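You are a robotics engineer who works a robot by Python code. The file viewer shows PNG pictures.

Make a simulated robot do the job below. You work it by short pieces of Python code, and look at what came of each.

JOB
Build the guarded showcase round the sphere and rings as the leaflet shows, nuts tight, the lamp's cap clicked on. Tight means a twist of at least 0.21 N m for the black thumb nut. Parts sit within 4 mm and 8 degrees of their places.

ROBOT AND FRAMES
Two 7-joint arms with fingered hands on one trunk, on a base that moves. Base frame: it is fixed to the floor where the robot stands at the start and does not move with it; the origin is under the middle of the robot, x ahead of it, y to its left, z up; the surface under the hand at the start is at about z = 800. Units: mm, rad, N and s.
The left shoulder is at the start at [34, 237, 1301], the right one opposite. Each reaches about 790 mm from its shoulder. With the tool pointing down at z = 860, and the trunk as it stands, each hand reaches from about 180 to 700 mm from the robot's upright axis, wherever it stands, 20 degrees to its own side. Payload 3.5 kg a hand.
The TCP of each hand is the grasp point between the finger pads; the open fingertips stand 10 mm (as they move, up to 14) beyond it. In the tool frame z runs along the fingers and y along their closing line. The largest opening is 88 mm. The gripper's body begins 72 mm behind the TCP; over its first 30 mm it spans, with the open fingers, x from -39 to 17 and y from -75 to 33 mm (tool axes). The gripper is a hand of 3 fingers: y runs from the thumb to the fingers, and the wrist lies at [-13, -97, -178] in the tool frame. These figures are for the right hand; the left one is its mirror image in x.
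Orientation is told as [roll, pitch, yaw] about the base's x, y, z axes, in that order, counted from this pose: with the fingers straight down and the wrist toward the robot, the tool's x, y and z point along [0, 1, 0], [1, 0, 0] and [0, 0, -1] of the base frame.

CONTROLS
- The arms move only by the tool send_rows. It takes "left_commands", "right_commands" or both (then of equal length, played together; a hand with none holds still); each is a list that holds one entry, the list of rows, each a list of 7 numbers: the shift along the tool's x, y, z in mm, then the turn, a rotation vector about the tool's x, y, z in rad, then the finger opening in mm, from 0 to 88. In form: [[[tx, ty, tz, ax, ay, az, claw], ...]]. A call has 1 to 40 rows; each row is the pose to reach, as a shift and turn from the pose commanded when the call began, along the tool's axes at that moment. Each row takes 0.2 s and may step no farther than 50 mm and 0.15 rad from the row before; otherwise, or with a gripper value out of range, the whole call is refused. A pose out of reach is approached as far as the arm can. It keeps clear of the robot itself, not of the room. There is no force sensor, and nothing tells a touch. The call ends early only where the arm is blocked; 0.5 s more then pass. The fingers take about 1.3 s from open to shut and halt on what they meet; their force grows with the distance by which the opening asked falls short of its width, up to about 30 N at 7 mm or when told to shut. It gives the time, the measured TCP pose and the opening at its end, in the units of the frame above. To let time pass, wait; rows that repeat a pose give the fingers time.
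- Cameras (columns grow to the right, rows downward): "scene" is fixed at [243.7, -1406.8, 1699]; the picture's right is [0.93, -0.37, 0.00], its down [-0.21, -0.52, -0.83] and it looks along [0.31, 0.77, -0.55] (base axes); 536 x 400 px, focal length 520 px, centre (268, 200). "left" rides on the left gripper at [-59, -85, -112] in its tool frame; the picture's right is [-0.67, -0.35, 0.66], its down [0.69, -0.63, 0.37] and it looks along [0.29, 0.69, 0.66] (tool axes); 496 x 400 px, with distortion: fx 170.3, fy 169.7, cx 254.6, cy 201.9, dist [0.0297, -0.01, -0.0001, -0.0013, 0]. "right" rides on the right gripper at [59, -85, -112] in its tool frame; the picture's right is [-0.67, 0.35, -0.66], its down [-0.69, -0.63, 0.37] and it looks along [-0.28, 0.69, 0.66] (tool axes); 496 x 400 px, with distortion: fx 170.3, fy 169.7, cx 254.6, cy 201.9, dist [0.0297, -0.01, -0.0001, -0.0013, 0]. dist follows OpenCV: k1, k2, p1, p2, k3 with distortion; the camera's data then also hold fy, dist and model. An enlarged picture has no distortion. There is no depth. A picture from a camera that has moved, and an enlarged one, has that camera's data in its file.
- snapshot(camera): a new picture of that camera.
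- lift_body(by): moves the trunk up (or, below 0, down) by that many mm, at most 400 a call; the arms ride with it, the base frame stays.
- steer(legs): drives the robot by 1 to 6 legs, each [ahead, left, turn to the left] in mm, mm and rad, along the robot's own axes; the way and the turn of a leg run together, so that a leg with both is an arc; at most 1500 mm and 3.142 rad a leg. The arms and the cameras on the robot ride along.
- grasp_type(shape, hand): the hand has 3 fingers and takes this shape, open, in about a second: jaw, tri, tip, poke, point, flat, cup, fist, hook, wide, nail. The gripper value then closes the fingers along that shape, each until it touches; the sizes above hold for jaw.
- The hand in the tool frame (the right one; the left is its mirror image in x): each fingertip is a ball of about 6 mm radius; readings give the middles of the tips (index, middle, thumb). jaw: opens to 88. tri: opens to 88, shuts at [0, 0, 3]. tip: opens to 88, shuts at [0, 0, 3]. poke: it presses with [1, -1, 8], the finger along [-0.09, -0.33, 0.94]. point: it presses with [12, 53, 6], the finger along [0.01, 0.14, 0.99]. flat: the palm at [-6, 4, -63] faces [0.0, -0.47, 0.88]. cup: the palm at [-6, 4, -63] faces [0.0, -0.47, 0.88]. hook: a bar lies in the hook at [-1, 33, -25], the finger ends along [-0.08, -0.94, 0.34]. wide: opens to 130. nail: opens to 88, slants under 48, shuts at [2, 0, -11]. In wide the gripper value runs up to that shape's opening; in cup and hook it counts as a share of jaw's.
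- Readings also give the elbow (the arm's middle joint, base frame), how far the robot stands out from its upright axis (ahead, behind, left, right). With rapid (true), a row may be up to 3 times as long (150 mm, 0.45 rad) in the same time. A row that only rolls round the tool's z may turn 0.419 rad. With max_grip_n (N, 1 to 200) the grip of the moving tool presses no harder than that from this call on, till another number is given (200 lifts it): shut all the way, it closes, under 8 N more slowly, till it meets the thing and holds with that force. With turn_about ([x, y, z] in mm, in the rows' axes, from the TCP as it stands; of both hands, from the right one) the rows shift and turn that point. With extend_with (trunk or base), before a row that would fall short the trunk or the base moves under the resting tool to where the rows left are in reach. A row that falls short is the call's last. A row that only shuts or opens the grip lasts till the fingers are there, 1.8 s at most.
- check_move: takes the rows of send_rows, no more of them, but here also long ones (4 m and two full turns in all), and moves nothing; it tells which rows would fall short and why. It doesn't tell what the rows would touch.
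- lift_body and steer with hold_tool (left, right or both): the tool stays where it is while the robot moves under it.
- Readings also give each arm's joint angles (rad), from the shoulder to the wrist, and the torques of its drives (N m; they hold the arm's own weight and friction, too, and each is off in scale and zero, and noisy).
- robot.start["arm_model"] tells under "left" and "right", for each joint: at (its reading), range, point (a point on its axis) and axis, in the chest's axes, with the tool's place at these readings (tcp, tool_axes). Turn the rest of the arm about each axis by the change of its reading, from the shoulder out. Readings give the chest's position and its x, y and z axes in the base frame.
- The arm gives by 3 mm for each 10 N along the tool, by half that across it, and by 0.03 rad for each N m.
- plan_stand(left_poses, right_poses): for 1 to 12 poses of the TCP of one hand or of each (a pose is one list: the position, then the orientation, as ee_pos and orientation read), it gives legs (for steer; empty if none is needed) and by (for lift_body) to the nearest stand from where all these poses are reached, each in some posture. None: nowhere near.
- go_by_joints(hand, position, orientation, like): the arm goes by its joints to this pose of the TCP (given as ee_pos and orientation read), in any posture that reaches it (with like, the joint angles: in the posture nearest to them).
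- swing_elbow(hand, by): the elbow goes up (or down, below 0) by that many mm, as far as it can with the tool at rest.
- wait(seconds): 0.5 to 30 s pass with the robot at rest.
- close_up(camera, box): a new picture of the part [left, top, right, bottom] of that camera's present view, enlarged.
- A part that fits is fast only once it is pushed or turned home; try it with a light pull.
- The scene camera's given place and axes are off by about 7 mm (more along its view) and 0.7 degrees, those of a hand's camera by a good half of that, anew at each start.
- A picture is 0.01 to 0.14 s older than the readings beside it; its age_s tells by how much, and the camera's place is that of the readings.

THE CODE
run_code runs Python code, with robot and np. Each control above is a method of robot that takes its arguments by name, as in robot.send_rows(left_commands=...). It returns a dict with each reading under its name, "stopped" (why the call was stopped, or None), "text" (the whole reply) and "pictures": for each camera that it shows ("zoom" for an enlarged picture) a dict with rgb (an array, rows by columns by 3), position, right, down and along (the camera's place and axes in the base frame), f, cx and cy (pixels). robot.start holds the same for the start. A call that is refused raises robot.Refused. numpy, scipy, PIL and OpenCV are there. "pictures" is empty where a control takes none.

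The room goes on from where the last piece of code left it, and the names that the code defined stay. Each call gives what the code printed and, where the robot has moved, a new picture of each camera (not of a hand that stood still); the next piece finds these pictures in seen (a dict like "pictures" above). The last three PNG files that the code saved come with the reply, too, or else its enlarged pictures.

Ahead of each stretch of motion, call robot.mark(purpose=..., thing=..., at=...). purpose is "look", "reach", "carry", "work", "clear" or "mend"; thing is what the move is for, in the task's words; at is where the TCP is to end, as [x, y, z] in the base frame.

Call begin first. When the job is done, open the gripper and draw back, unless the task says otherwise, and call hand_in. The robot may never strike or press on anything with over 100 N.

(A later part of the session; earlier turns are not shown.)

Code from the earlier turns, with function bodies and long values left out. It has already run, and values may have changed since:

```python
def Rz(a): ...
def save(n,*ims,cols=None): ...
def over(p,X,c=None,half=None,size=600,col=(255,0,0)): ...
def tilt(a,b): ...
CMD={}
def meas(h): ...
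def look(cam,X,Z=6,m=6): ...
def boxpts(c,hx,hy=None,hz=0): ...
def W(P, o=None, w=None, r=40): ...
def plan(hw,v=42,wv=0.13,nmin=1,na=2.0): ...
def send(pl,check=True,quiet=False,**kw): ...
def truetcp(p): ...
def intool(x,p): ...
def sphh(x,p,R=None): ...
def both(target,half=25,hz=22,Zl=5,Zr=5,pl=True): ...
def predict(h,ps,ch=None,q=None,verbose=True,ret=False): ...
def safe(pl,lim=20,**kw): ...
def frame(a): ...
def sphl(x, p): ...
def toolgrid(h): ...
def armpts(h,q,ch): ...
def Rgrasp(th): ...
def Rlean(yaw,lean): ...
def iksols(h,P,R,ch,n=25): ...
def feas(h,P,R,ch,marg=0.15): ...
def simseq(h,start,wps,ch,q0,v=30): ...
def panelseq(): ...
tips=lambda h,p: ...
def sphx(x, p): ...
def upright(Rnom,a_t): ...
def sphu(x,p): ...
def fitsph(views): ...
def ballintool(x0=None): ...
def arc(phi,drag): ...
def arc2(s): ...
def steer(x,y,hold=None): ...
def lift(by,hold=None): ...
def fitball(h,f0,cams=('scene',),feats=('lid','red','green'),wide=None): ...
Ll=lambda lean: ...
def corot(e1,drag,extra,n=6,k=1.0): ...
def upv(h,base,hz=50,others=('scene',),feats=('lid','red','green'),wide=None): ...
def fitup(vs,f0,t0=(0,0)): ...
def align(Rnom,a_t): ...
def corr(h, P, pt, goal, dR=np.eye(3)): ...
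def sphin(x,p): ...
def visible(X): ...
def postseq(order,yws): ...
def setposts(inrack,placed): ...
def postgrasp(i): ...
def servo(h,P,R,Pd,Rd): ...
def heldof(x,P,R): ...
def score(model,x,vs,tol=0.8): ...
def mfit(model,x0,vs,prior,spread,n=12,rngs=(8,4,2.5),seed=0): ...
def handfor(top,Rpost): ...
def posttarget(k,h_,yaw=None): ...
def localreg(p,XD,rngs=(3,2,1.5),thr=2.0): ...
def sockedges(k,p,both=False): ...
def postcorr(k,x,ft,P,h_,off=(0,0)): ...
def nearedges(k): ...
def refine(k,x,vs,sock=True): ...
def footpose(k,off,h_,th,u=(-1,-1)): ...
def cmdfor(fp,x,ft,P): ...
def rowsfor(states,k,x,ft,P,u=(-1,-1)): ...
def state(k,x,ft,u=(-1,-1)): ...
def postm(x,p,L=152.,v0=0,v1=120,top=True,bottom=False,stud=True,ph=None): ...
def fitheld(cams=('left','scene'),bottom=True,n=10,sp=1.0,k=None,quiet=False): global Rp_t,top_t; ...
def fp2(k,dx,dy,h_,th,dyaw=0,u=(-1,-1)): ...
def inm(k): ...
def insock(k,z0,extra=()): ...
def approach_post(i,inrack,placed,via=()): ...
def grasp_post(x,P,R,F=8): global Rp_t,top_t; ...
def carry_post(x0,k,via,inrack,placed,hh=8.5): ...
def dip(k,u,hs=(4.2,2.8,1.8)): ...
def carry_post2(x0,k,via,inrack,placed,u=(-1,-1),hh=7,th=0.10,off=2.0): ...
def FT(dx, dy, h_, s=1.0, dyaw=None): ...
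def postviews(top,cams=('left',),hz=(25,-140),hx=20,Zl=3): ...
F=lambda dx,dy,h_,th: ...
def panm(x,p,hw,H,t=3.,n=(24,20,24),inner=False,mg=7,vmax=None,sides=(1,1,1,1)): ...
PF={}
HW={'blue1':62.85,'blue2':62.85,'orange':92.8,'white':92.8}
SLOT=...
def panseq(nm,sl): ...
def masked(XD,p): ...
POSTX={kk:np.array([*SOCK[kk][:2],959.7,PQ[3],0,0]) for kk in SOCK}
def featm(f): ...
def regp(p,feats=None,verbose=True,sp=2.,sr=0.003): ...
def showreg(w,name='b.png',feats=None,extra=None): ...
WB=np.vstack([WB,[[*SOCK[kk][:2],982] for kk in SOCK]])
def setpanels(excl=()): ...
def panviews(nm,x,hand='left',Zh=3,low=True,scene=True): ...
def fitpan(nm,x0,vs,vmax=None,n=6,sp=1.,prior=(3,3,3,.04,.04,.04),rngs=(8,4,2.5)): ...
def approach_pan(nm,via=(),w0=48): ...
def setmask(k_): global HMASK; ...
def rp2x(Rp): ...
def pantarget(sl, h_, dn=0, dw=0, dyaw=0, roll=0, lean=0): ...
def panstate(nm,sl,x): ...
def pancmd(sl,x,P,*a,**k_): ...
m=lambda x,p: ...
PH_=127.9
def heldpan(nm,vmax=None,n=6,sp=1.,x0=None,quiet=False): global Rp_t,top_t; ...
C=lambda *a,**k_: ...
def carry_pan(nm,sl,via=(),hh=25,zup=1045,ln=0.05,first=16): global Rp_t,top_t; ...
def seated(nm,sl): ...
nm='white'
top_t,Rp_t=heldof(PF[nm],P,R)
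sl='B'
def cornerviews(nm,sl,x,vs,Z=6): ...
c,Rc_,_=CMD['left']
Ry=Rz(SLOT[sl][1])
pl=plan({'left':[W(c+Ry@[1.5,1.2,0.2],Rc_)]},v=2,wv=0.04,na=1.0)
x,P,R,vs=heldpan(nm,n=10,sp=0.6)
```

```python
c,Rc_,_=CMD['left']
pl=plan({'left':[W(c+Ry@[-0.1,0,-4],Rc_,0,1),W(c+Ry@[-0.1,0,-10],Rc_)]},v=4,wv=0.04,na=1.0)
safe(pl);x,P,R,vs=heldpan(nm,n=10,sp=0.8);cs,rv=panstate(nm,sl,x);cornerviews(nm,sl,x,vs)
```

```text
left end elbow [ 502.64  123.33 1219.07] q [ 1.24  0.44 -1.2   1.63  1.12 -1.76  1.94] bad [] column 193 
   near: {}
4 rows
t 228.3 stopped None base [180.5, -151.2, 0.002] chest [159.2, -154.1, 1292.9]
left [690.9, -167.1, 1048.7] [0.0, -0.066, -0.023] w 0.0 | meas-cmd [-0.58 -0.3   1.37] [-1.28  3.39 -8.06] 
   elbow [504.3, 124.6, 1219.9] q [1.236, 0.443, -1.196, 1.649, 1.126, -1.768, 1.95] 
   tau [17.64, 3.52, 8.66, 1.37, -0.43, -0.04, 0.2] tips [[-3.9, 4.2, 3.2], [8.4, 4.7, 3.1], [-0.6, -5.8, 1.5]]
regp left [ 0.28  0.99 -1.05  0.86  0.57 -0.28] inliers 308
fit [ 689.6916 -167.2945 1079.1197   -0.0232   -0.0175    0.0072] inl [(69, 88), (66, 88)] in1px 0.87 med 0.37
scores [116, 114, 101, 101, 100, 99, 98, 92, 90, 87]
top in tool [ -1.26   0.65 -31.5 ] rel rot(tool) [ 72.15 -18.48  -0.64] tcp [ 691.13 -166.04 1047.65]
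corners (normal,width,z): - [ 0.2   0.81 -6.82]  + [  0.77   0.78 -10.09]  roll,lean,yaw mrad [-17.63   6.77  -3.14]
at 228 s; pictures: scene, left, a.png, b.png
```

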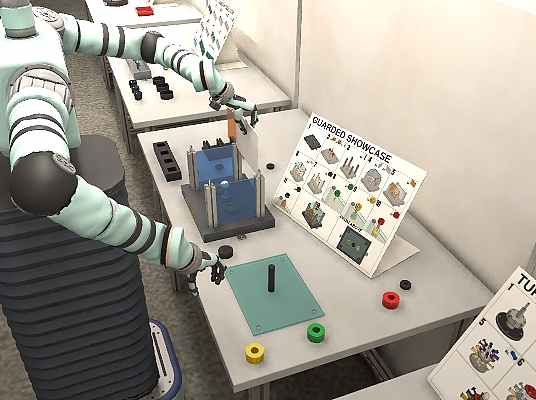

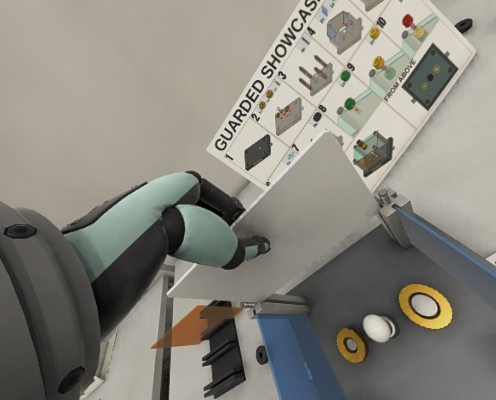

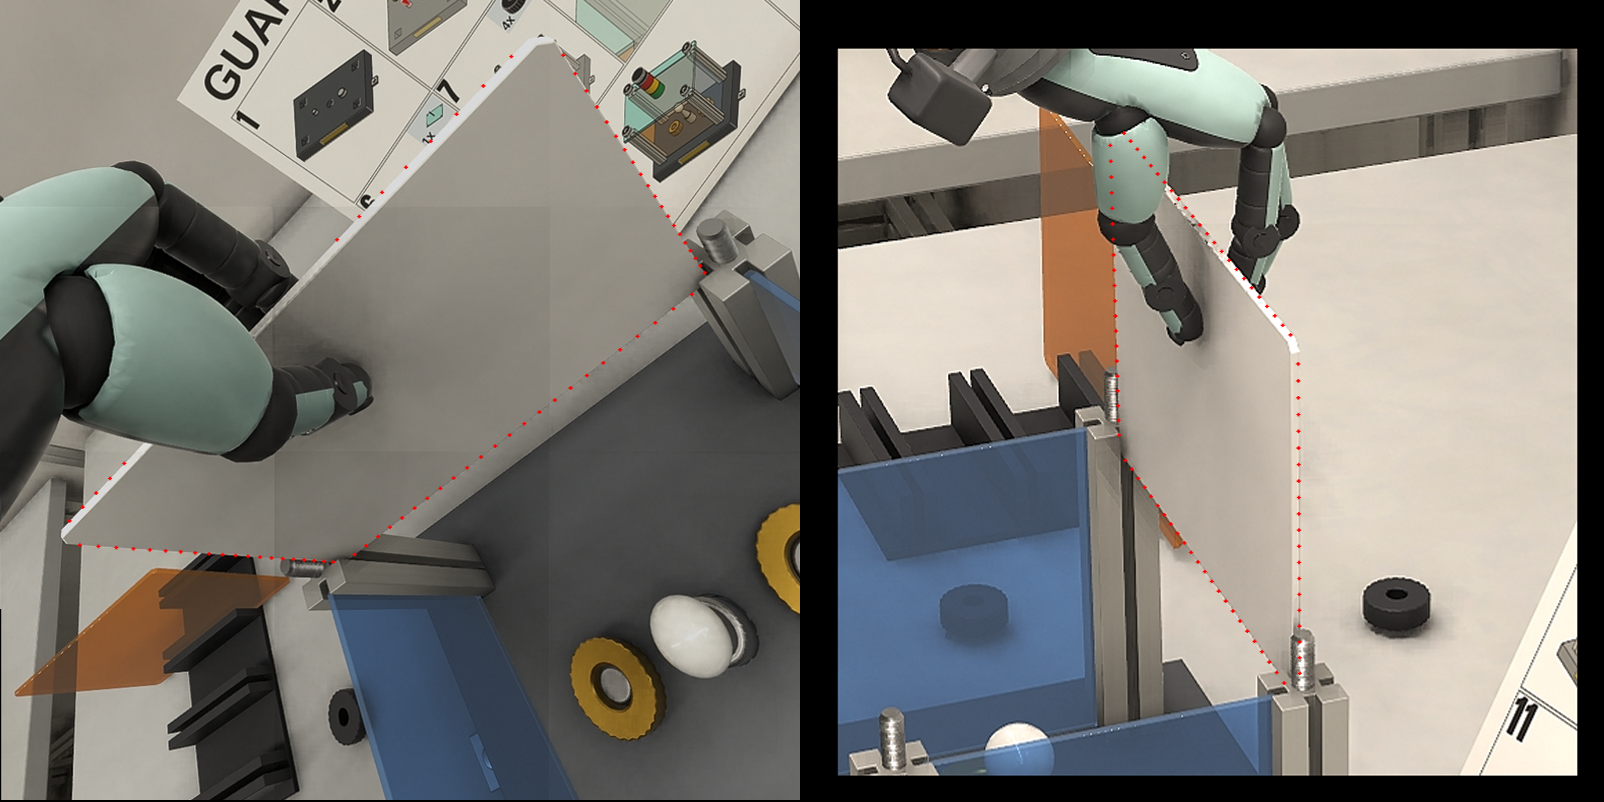

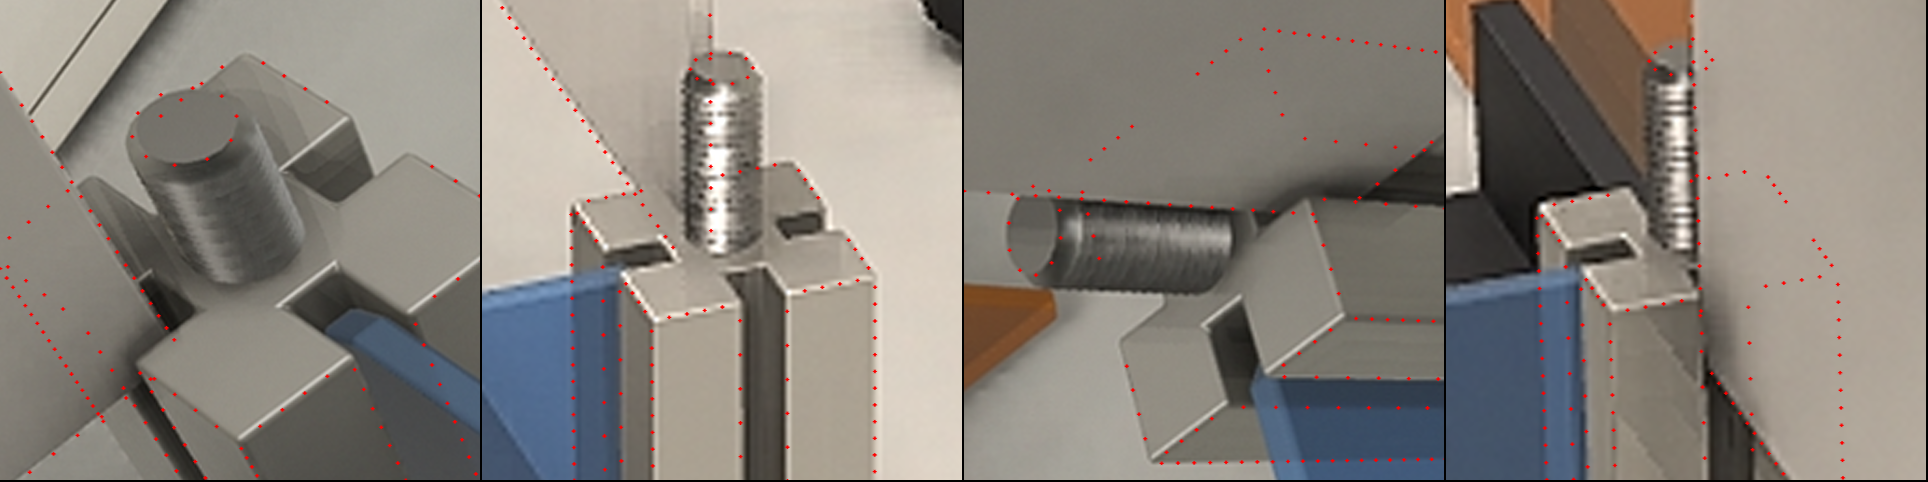

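```python
pl=plan({'left':[W(*C(-30,0,0,0,-0.003,0),0,5),W(*C(-115,0,0,0,0,0),0,3),W(*C(-128.8,0,0,0,0,0))]},v=17,wv=0.04,na=2.5)
safe(pl)
P1=meas('left')[0];ztop=P1[2]-top_t[2];print('top by hand',ztop)
y=seated(nm,sl)
if ztop<962.5:
    c,Rc_,_=CMD['left'];robot.mark(purpose='clear',thing='white panel',at=[float(c[0]),float(c[1]),995.])
    send({'left':[(c,Rc_,24)]});y=seated(nm,sl)
```

```text
left end elbow [ 482.4   103.32 1164.24] q [ 1.09  0.32 -1.35  1.41  0.82 -1.49  1.91] bad [] column 154 
   near: {'postBL': (56, 8, 'palm'), 'postFR': (48, 8, 'cam')}
9 rows
t 230.8 stopped None base [180.5, -151.2, 0.002] chest [159.8, -153.7, 1293.9]
left [690.3, -170.2, 928.1] [0.024, -0.079, -0.017] w 0.0 | meas-cmd [ 0.02 -0.93  1.05] [ 4.96 -2.83 -3.43] 
   elbow [484.7, 109.3, 1163.8] q [1.089, 0.33, -1.349, 1.429, 0.82, -1.515, 1.92] 
   tau [18.05, 1.29, 7.43, 1.15, -0.41, -0.21, 0.11] tips [[-3.9, 4.2, 3.2], [8.4, 4.7, 3.1], [-0.6, -5.8, 1.5]]
top by hand 959.599663905096
fit [ 688.261  -170.3164  954.417    -0.0203    0.0054   -0.    ] inl [(18, 24)] in1px 0.94 med 0.13
scores [17, 17, 15, 9, 8]
1 rows
t 232.2 stopped None base [180.5, -151.2, 0.002] chest [159.7, -153.8, 1293.9]
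left [690.3, -170.3, 928.5] [0.024, -0.079, -0.017] w 22.8 | meas-cmd [ 0.02 -1.03  1.45] [ 4.96 -2.83 -3.43] 
   elbow [484.7, 109.3, 1163.8] q [1.089, 0.33, -1.349, 1.431, 0.82, -1.517, 1.92] 
   tau [16.69, 1.71, 7.13, 1.73, -0.32, -0.01, 0.14] tips [[-5.3, 18.6, 3.2], [8.9, 17.4, 2.8], [0.7, -18.6, 2.0]]
fit [ 688.2851 -170.317   959.4326   -0.0202    0.0031   -0.0001] inl [(19, 24)] in1px 0.95 med 0.12
scores [19, 19, 19, 17, 16]
at 232 s; pictures: scene, left, a.png
```

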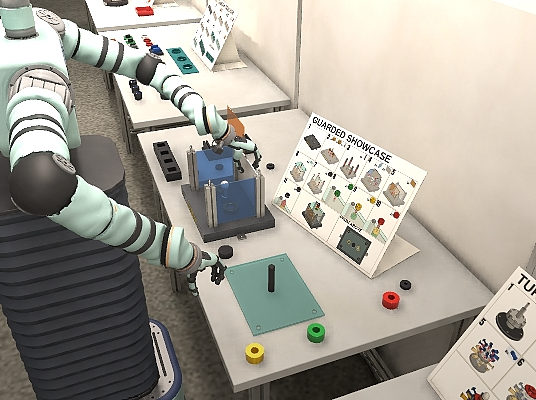

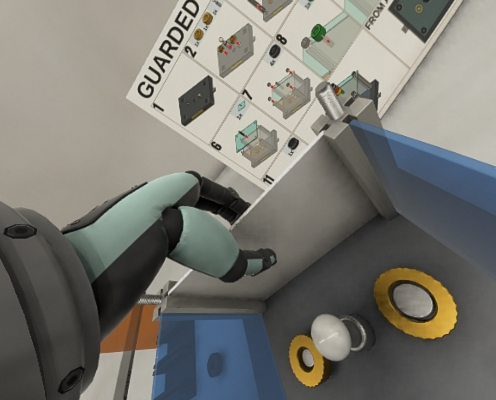

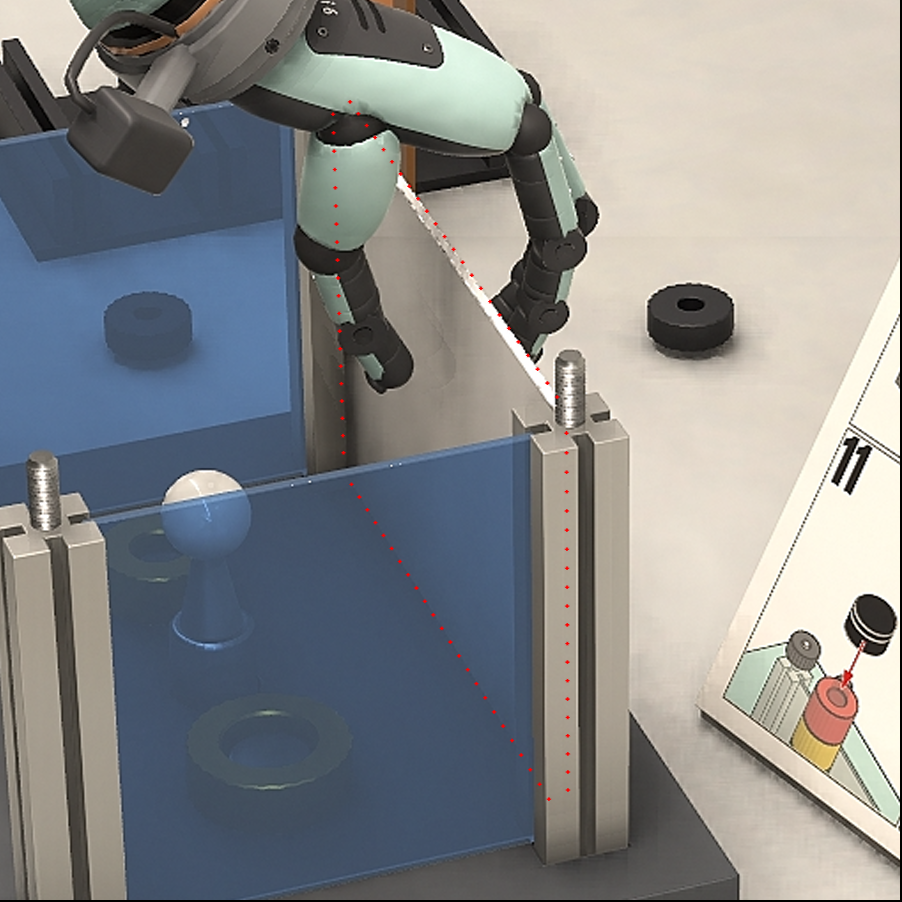

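```python
setmask('open');b,yw,_=SLOT[sl];x0=np.array([b[0],b[1],957.9,yw,0,0])
w=look('left',WB,Z=3);regp(w)
m=lambda x,p:masked(panm(x,p,HW[nm]-12,PH_,sides=(1,0,0,1)),p)
y=mfit(m,x0,[w],[1,.3,3,.003,.005,.005],np.array([.3,0,1,0,0,0]),n=4);showreg(w,extra=m(y,w)[0])
if y[2]<959.6:
    nm='orange';c,Rc_,_=CMD['left'];pan_t=np.array([0.8,-1.0,-30.])
    x,P,R,vs=approach_pan(nm,via=[W([c[0],c[1]+1,1000],Rc_,24,18),W([735,-10,1012],None,24,60)],w0=24)
```

```text
regp left [-0.62  0.16 -1.05  0.63 -2.56  2.29] inliers 286
fit [ 689.0357 -170.3176  957.9915   -0.0195    0.0006   -0.0034] inl [(26, 48)] in1px 1.00 med 0.04
scores [26, 26, 26, 26]
left end elbow [ 425.93  273.77 1198.72] q [ 0.92  0.91 -1.22  1.15  1.14 -0.7   0.87] bad [] column 157 
   near: {'postFR': (59, 0, 'cam')}
15 rows
t 235.5 stopped None base [180.5, -151.2, 0.002] chest [159.7, -154.3, 1292.7]
left [770.9, 175.5, 904.1] [-0.005, -0.002, -0.025] w 23.3 | meas-cmd [-1.14 -3.03  1.03] [-5.04 -1.89 -4.89] 
   elbow [425.8, 278.0, 1198.5] q [0.918, 0.929, -1.215, 1.187, 1.126, -0.709, 0.885] 
   tau [17.37, 6.27, 6.95, 0.0, -0.22, 0.29, 0.14] tips [[-5.3, 18.6, 3.2], [8.9, 17.4, 2.8], [0.7, -18.6, 2.0]]
regp left [-0.12 -0.45 -1.46 -2.5  -0.9  -1.65] inliers 79
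fit [773.2598 178.0997 932.6623  -0.0243  -0.001    0.0199] inl [(51, 64), (47, 64)] in1px 0.94 med 0.16
scores [93, 91, 76]
tcp [770.97 174.62 902.58] [-0.01 -0.   -0.03] top in tool [  3.31   2.28 -30.1 ]
at 235 s; pictures: scene, left, b.png, a.png
```

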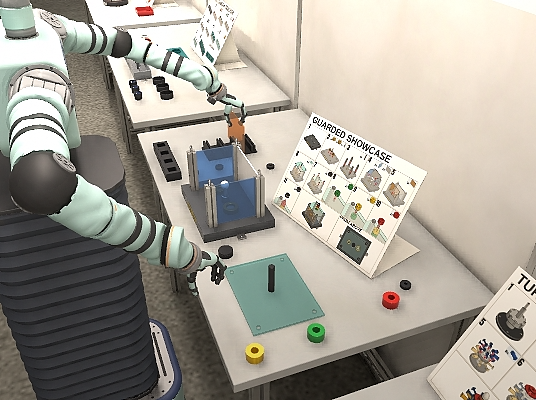

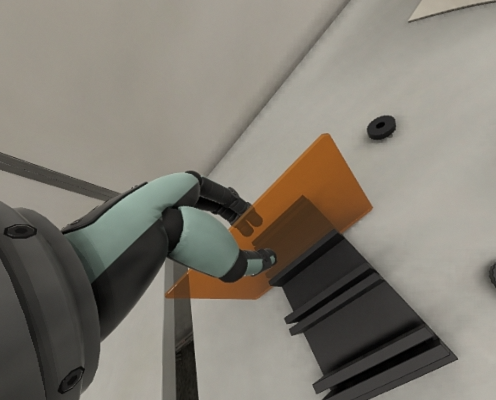

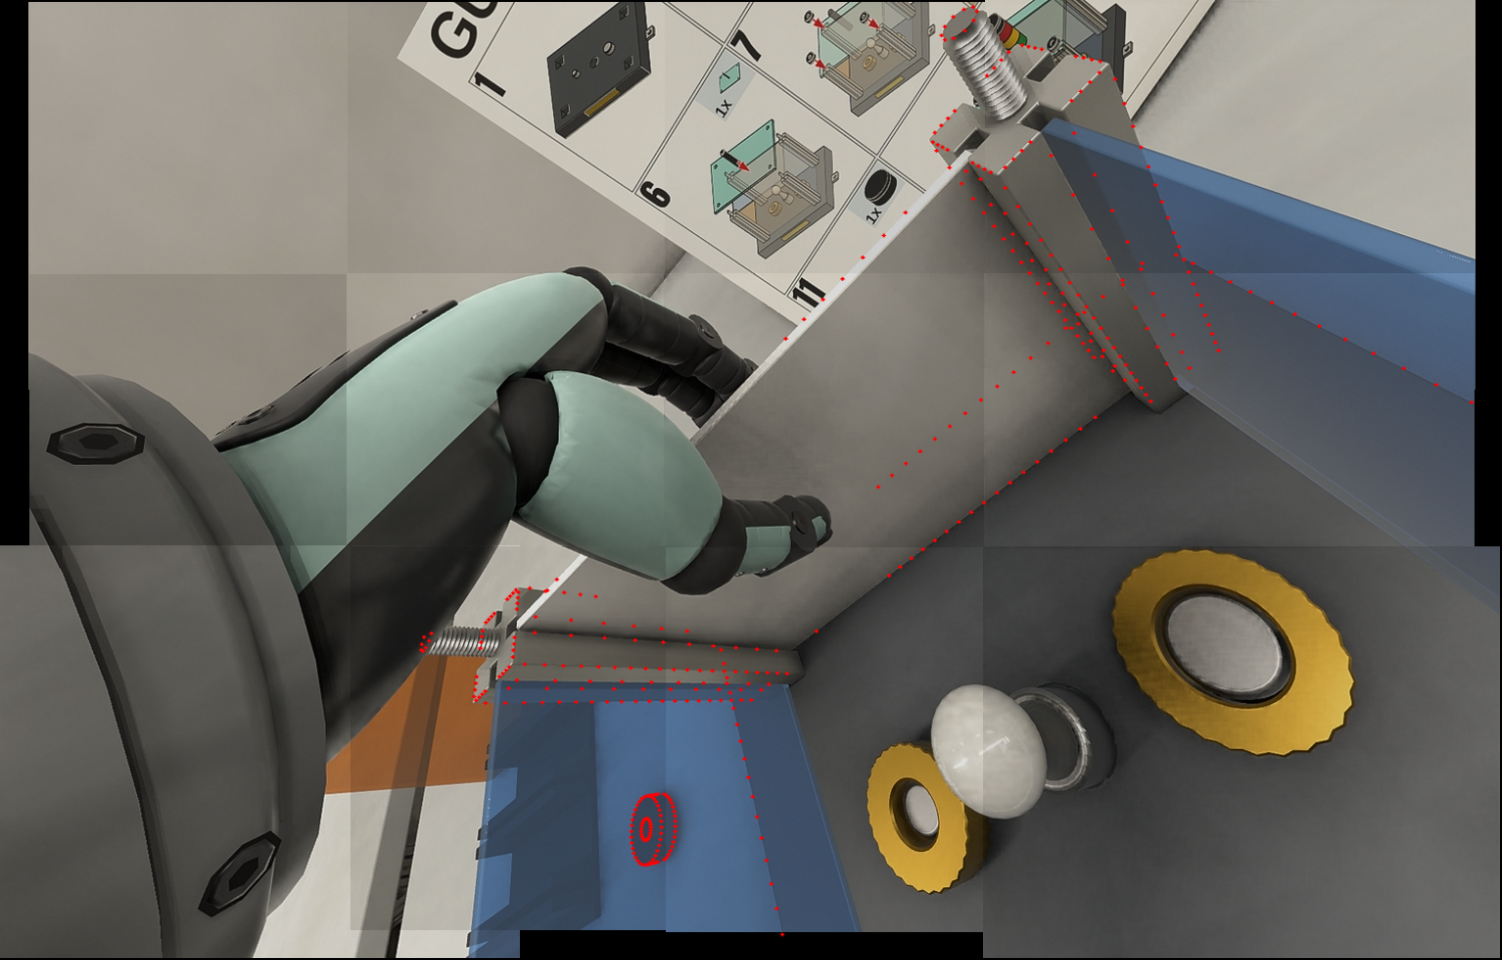

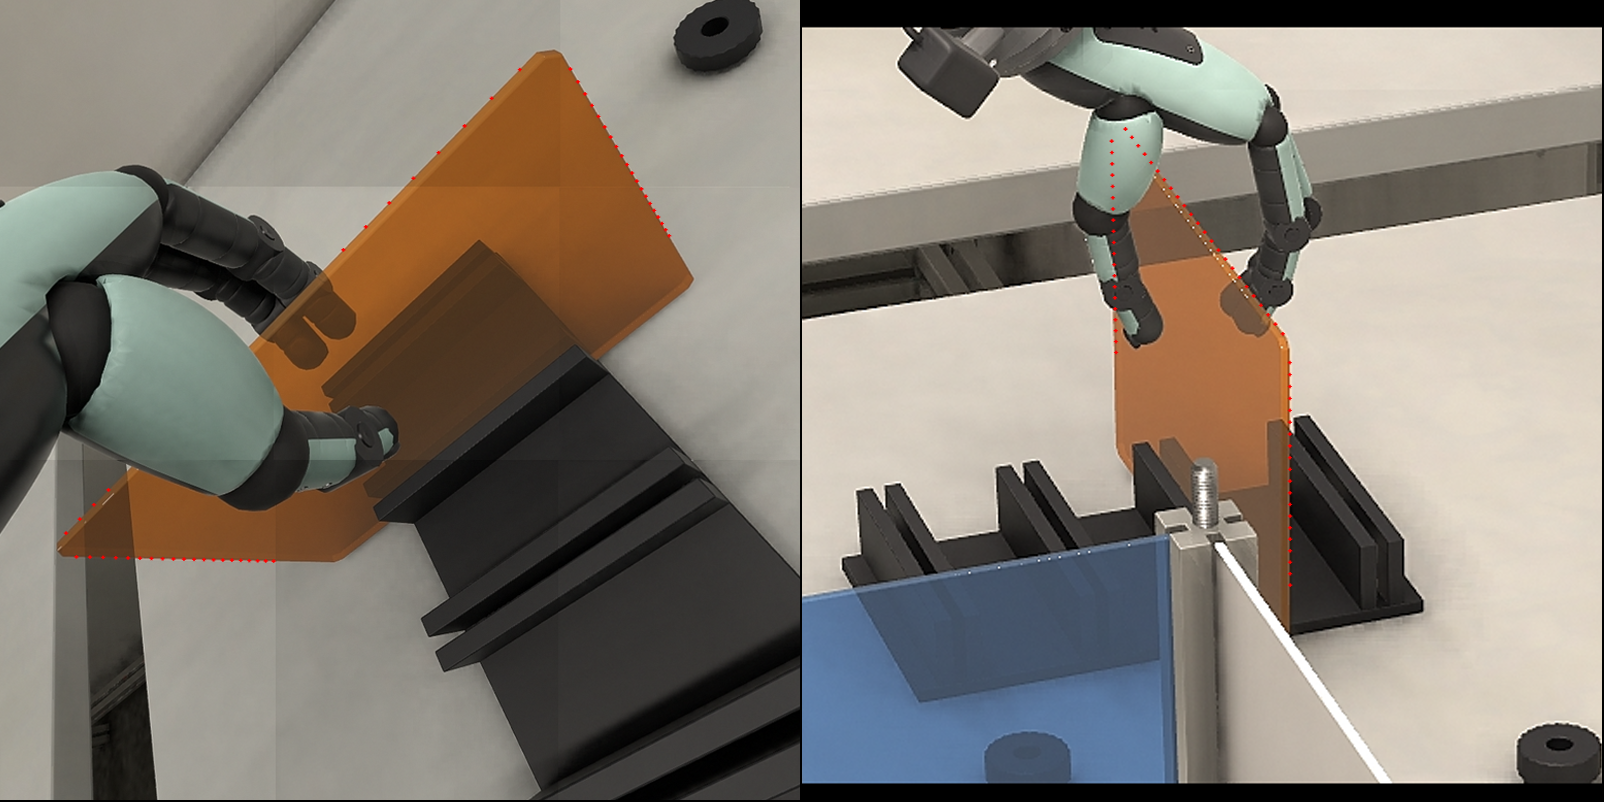

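```python
c,Rc_,_=CMD['left'];c2=c+[2.3,2.8,0.3]
send({'left':[(c2,Rc_,14),(c2,Rc_,0)]},max_grip_n=10)
setmask('shut');P,R=meas('left');top_t,Rp_t=heldof(PF[nm],P,R)
x,P,R,vs=heldpan(nm,vmax=95)
```

```text
2 rows
t 236.9 stopped None base [180.5, -151.2, 0.002] chest [159.7, -154.3, 1292.7]
left [774.6, 179.9, 905.7] [-0.002, -0.002, -0.025] w 0.1 | meas-cmd [ 0.26 -1.43  2.33] [-2.04 -1.95 -4.89] 
   elbow [424.1, 279.7, 1201.0] q [0.923, 0.925, -1.215, 1.169, 1.141, -0.702, 0.862] 
   tau [16.98, 6.81, 7.09, 0.03, -0.27, 0.52, 0.11] tips [[-4.4, 5.2, 3.2], [10.2, 5.7, 2.6], [-0.4, -6.6, 2.0]]
regp left [ 0.64  0.   -0.5  -1.29 -0.86 -2.17] inliers 77
fit [773.8265 178.4974 933.031   -0.0252  -0.0051   0.0283] inl [(50, 64), (43, 64)] in1px 1.00 med 0.10
scores [95, 95, 94, 93, 93, 92]
top in tool [ -1.21  -1.52 -27.83] rel rot(tool) [31.02 -2.56 -1.99] tcp [775.46 179.57 905.2 ]
at 237 s; pictures: scene, left, a.png
```

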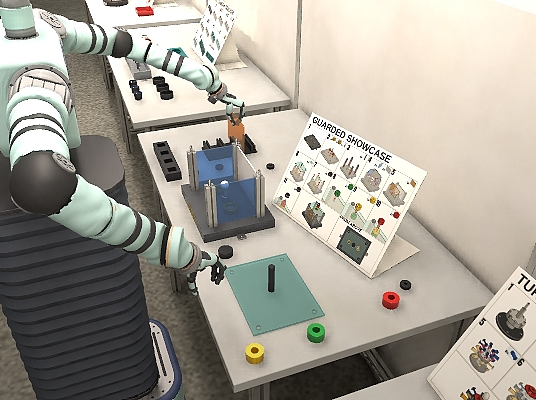

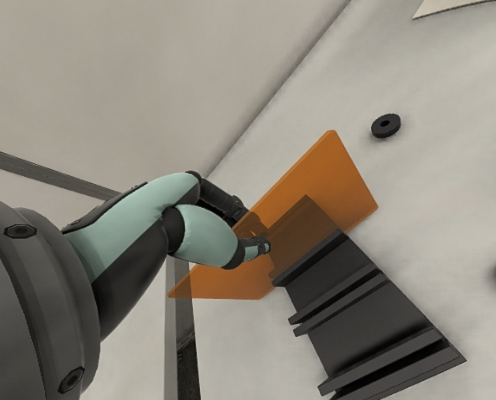

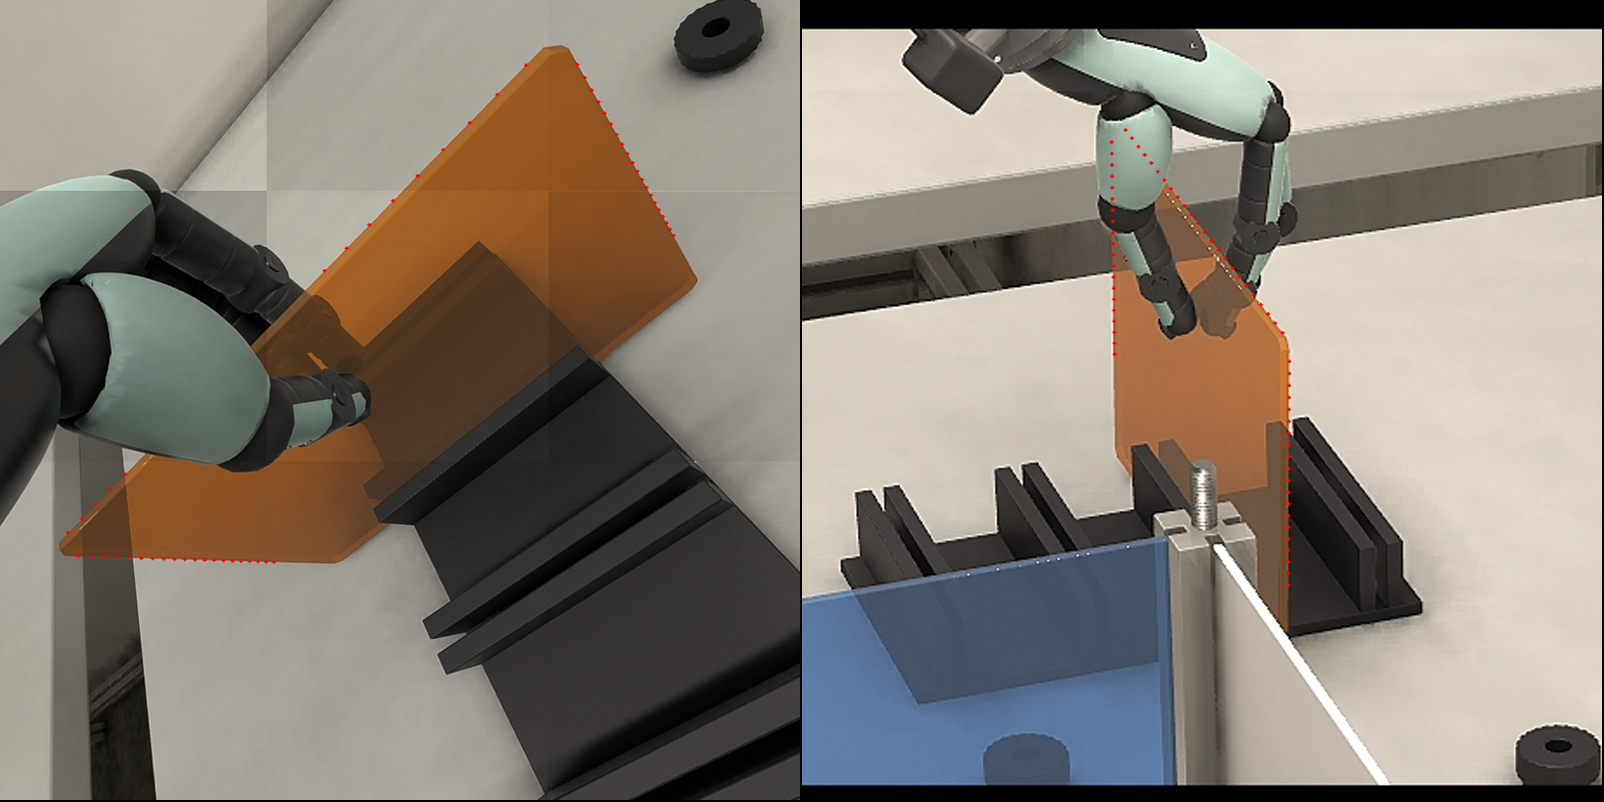

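```python
sl='F';pl=carry_pan(nm,sl,via=[(725,105)],ln=0.068)
print([ (P_.round(),round(P_[2]-PH_+28)) for P_,R_,w_ in pl['left']])
safe(pl)
x,P,R,vs=heldpan(nm,n=16,sp=1.8);panstate(nm,sl,x)
```

```text
[(array([774., 181., 911.]), 811), (array([774., 181., 923.]), 823), (array([774., 181., 936.]), 836), (array([774., 181., 943.]), 843), (array([774., 181., 957.]), 857), (array([774., 181., 992.]), 892), (array([ 774.,  180., 1031.]), 931), (array([ 760.,  159., 1060.]), 960), (array([ 741.,  130., 1078.]), 979), (array([ 721.,   99., 1091.]), 991), (array([ 699.,   66., 1096.]), 996), (array([ 678.,   33., 1096.]), 996), (array([ 656.,    0., 1096.]), 996), (array([ 634.,  -33., 1096.]), 996), (array([ 613.,  -66., 1096.]), 996), (array([ 591.,  -99., 1096.]), 996), (array([ 569., -132., 1096.]), 996), (array([ 550., -161., 1096.]), 996), (array([ 548., -165., 1084.]), 984)]
left end elbow [ 516.84  122.32 1299.45] q [ 1.5   0.52 -1.45  2.17  1.5  -2.09  2.65] bad [] column 200 
   near: {}
19 rows
t 241.2 stopped None base [180.5, -151.2, 0.002] chest [159.5, -154.3, 1292.7]
left [544.9, -165.3, 1086.2] [-0.002, -0.068, -0.016] w 0.0 | meas-cmd [-2.9  -0.75  2.28] [-4.83 -2.81 -3.29] 
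   elbow [520.6, 122.1, 1310.3] q [1.545, 0.525, -1.468, 2.185, 1.515, -2.07, 2.677] 
   tau [14.21, 3.62, 7.96, -0.08, -0.43, -0.23, 0.11] tips [[-4.3, 5.6, 3.0], [10.2, 5.7, 2.6], [0.9, -5.6, 2.0]]
regp left [ 0.75  0.83 -0.82  0.65 -0.21  0.02] inliers 472
fit [ 546.106  -166.6501 1114.4025    0.0006    0.0106    0.0162] inl [(67, 88), (71, 88)] in1px 0.98 med 0.16
scores [140, 140, 139, 137, 137, 136, 135, 133, 132, 132, 105, 93, 91, 90, 67, 64]
top in tool [ -2.28   2.44 -28.86] rel rot(tool) [ 84.43  12.43 -16.31] tcp [ 545.67 -164.4  1085.44]
corners (normal,width,z): - [-2.4   2.15 25.84]  + [-6.22  2.1  27.82]  roll,lean,yaw mrad [10.49 16.26 20.7 ]
at 241 s; pictures: scene, left, a.png
```

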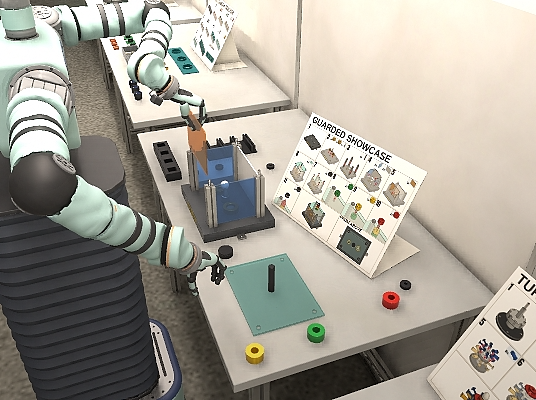

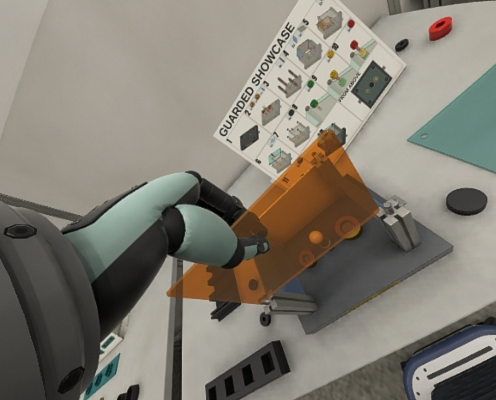

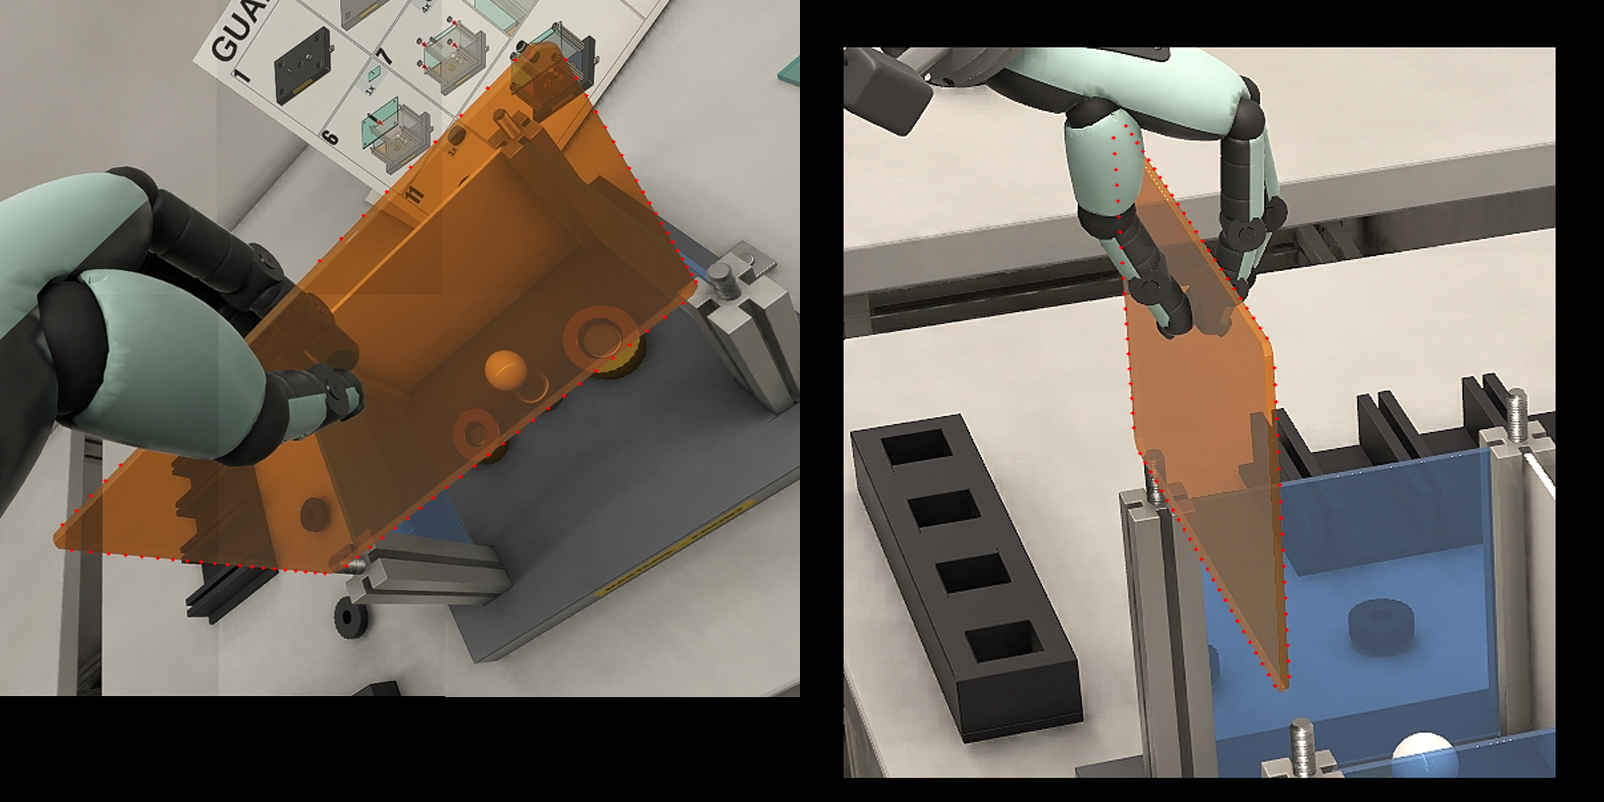

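```python
pl=plan({'left':[W(*C(21,-0.6,0,0,0.01,0.003),0,3),W(*C(4.5,-0.6,0,0,0.01,0))]},v=9,wv=0.03,na=1.4)
safe(pl);x,P,R,vs=heldpan(nm,n=10,sp=1.0);panstate(nm,sl,x)
```

```text
left end elbow [ 516.2   120.45 1287.28] q [ 1.47  0.5  -1.5   2.15  1.39 -2.04  2.63] bad [] column 179 
   near: {}
4 rows
t 242.4 stopped None base [180.5, -151.2, 0.002] chest [159.4, -154.7, 1292.7]
left [548.5, -169.2, 1063.0] [0.002, -0.087, -0.039] w 0.0 | meas-cmd [-1.38 -2.51  1.39] [-0.58 -5.7  -5.26] 
   elbow [516.9, 117.6, 1290.9] q [1.492, 0.501, -1.506, 2.162, 1.408, -2.049, 2.651] 
   tau [15.39, 3.85, 7.36, 0.09, -0.47, -0.37, 0.09] tips [[-4.3, 5.6, 3.0], [10.2, 5.7, 2.6], [0.9, -5.6, 2.0]]
regp left [-0.02  0.92  0.43 -0.67  0.02 -1.91] inliers 469
fit [ 548.0124 -170.2145 1092.3084   -0.0222    0.011    -0.0047] inl [(71, 88), (68, 88)] in1px 0.95 med 0.14
scores [143, 139, 139, 138, 138, 137, 136, 136, 135, 135]
top in tool [ -1.66   2.01 -28.85] rel rot(tool) [ 82.7   10.64 -18.05] tcp [ 548.59 -168.54 1063.39]
corners (normal,width,z): - [ 0.14 -1.29  3.69]  + [ 0.53 -1.3   5.75]  roll,lean,yaw mrad [11.12 -4.44 -2.13]
at 242 s; pictures: scene, left, a.png
```

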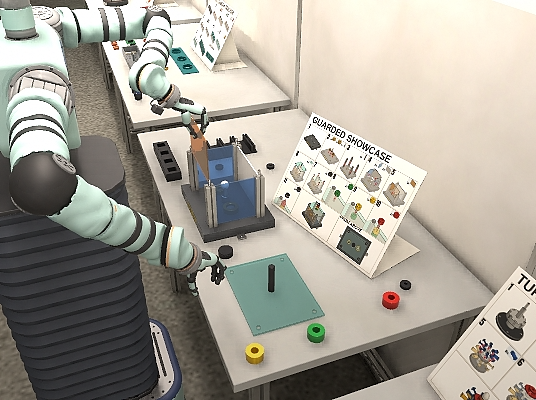

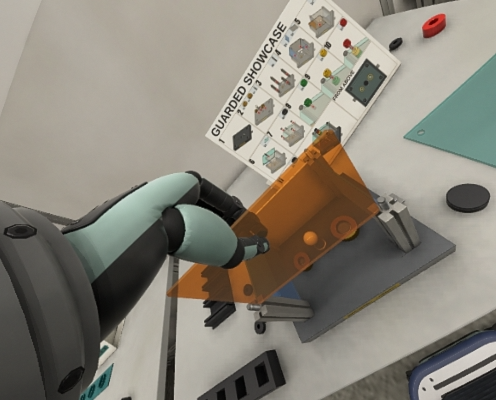

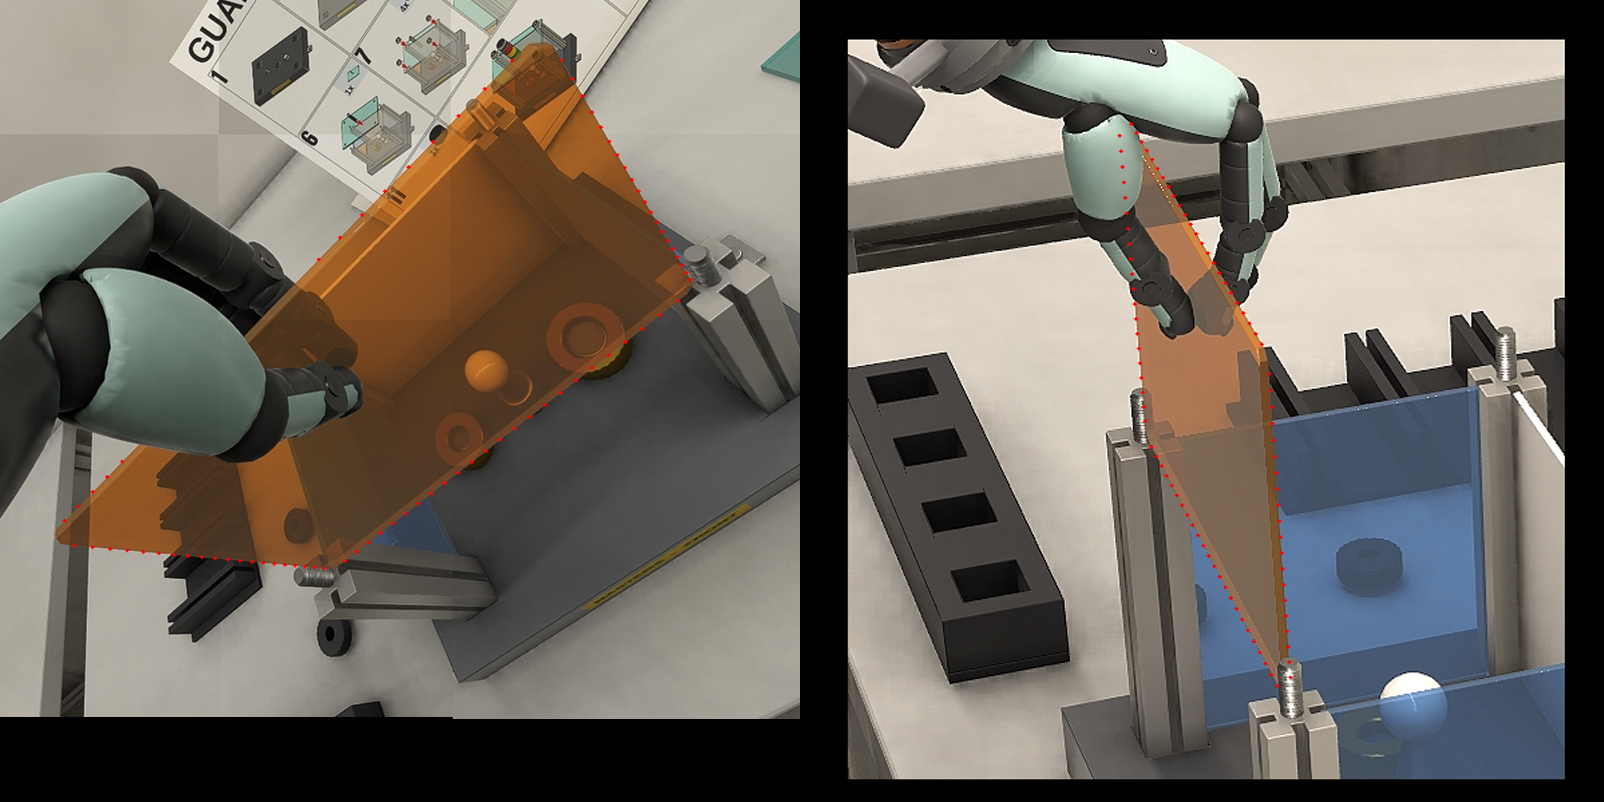

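```python
c,Rc_,_=CMD['left'];Ry=Rz(SLOT[sl][1])
pl=plan({'left':[W(c+Ry@[-0.3,1.2,-1.5],Rc_,0,0.5),W(c+Ry@[-0.3,1.2,-3.2],Rc_)]},v=2.5,wv=0.04,na=1.0)
safe(pl);x,P,R,vs=heldpan(nm,n=6,sp=0.6);cs,rv=panstate(nm,sl,x)
if np.abs(cs[:,0]).max()<0.7 and np.abs(cs[:,1]).max()<1.3:
    c,Rc_,_=CMD['left'];dn=-cs[:,0].mean()*0.6
    pl=plan({'left':[W(c+Ry@[dn,0,-4],Rc_,0,1),W(c+Ry@[dn,0,-10],Rc_)]},v=4,wv=0.04,na=1.0)
    safe(pl);x,P,R,vs=heldpan(nm,n=8,sp=0.8);cs,rv=panstate(nm,sl,x)
```

```text
left end elbow [ 515.88  121.17 1286.44] q [ 1.47  0.51 -1.51  2.15  1.38 -2.03  2.63] bad [] column 177 
   near: {}
3 rows
t 243.2 stopped None base [180.5, -151.2, 0.002] chest [159.4, -154.6, 1292.7]
left [548.8, -166.9, 1061.0] [0.002, -0.087, -0.039] w 0.0 | meas-cmd [-0.81 -1.42  2.59] [-0.58 -5.7  -5.26] 
   elbow [517.0, 120.6, 1288.4] q [1.487, 0.506, -1.508, 2.166, 1.4, -2.046, 2.649] 
   tau [15.14, 3.94, 7.71, 0.42, -0.36, -0.37, 0.14] tips [[-4.3, 5.6, 3.0], [10.2, 5.7, 2.6], [0.9, -5.6, 2.0]]
regp left [ 0.46  0.71 -1.98 -1.36  0.09  0.69] inliers 475
fit [ 548.3685 -168.1773 1090.3256   -0.0219    0.0141   -0.0038] inl [(73, 88), (63, 88)] in1px 0.90 med 0.19
scores [128, 127, 126, 126, 125, 123]
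top in tool [ -1.92   1.96 -31.34] rel rot(tool) [ 83.64  14.28 -15.63] tcp [ 549.21 -166.26 1058.94]
corners (normal,width,z): - [0.36 1.15 1.42]  + [0.69 1.13 4.06]  roll,lean,yaw mrad [14.19 -3.46 -1.79]
left end elbow [ 515.26  120.74 1278.83] q [ 1.45  0.5  -1.53  2.14  1.35 -2.02  2.63] bad [] column 168 
   near: {}
4 rows
t 244.2 stopped None base [180.5, -151.2, 0.002] chest [159.4, -154.6, 1292.7]
left [548.9, -167.2, 1050.3] [0.003, -0.083, -0.038] w 0.0 | meas-cmd [-0.39 -1.73  1.89] [ 0.57 -1.74 -4.18] 
   elbow [518.3, 116.9, 1281.4] q [1.466, 0.496, -1.525, 2.154, 1.368, -2.039, 2.648] 
   tau [15.1, 3.06, 7.69, 0.35, -0.45, -0.45, 0.2] tips [[-4.3, 5.6, 3.0], [10.2, 5.7, 2.6], [0.9, -5.6, 2.0]]
regp left [ 0.17  0.32 -0.65 -1.24 -0.1  -1.16] inliers 452
fit [ 547.7841 -168.2458 1079.8374   -0.0231    0.0088   -0.0032] inl [(69, 88), (66, 88)] in1px 0.94 med 0.12
scores [132, 132, 130, 129, 128, 128, 127, 126]
top in tool [ -1.13   1.2  -30.26] rel rot(tool) [ 80.23   7.79 -15.49] tcp [ 549.14 -167.12 1049.59]
corners (normal,width,z): - [-0.4   0.38 -8.58]  + [ 0.16  0.38 -6.93]  roll,lean,yaw mrad [ 8.87 -3.01 -3.02]
at 244 s; pictures: scene, left, a.png
```

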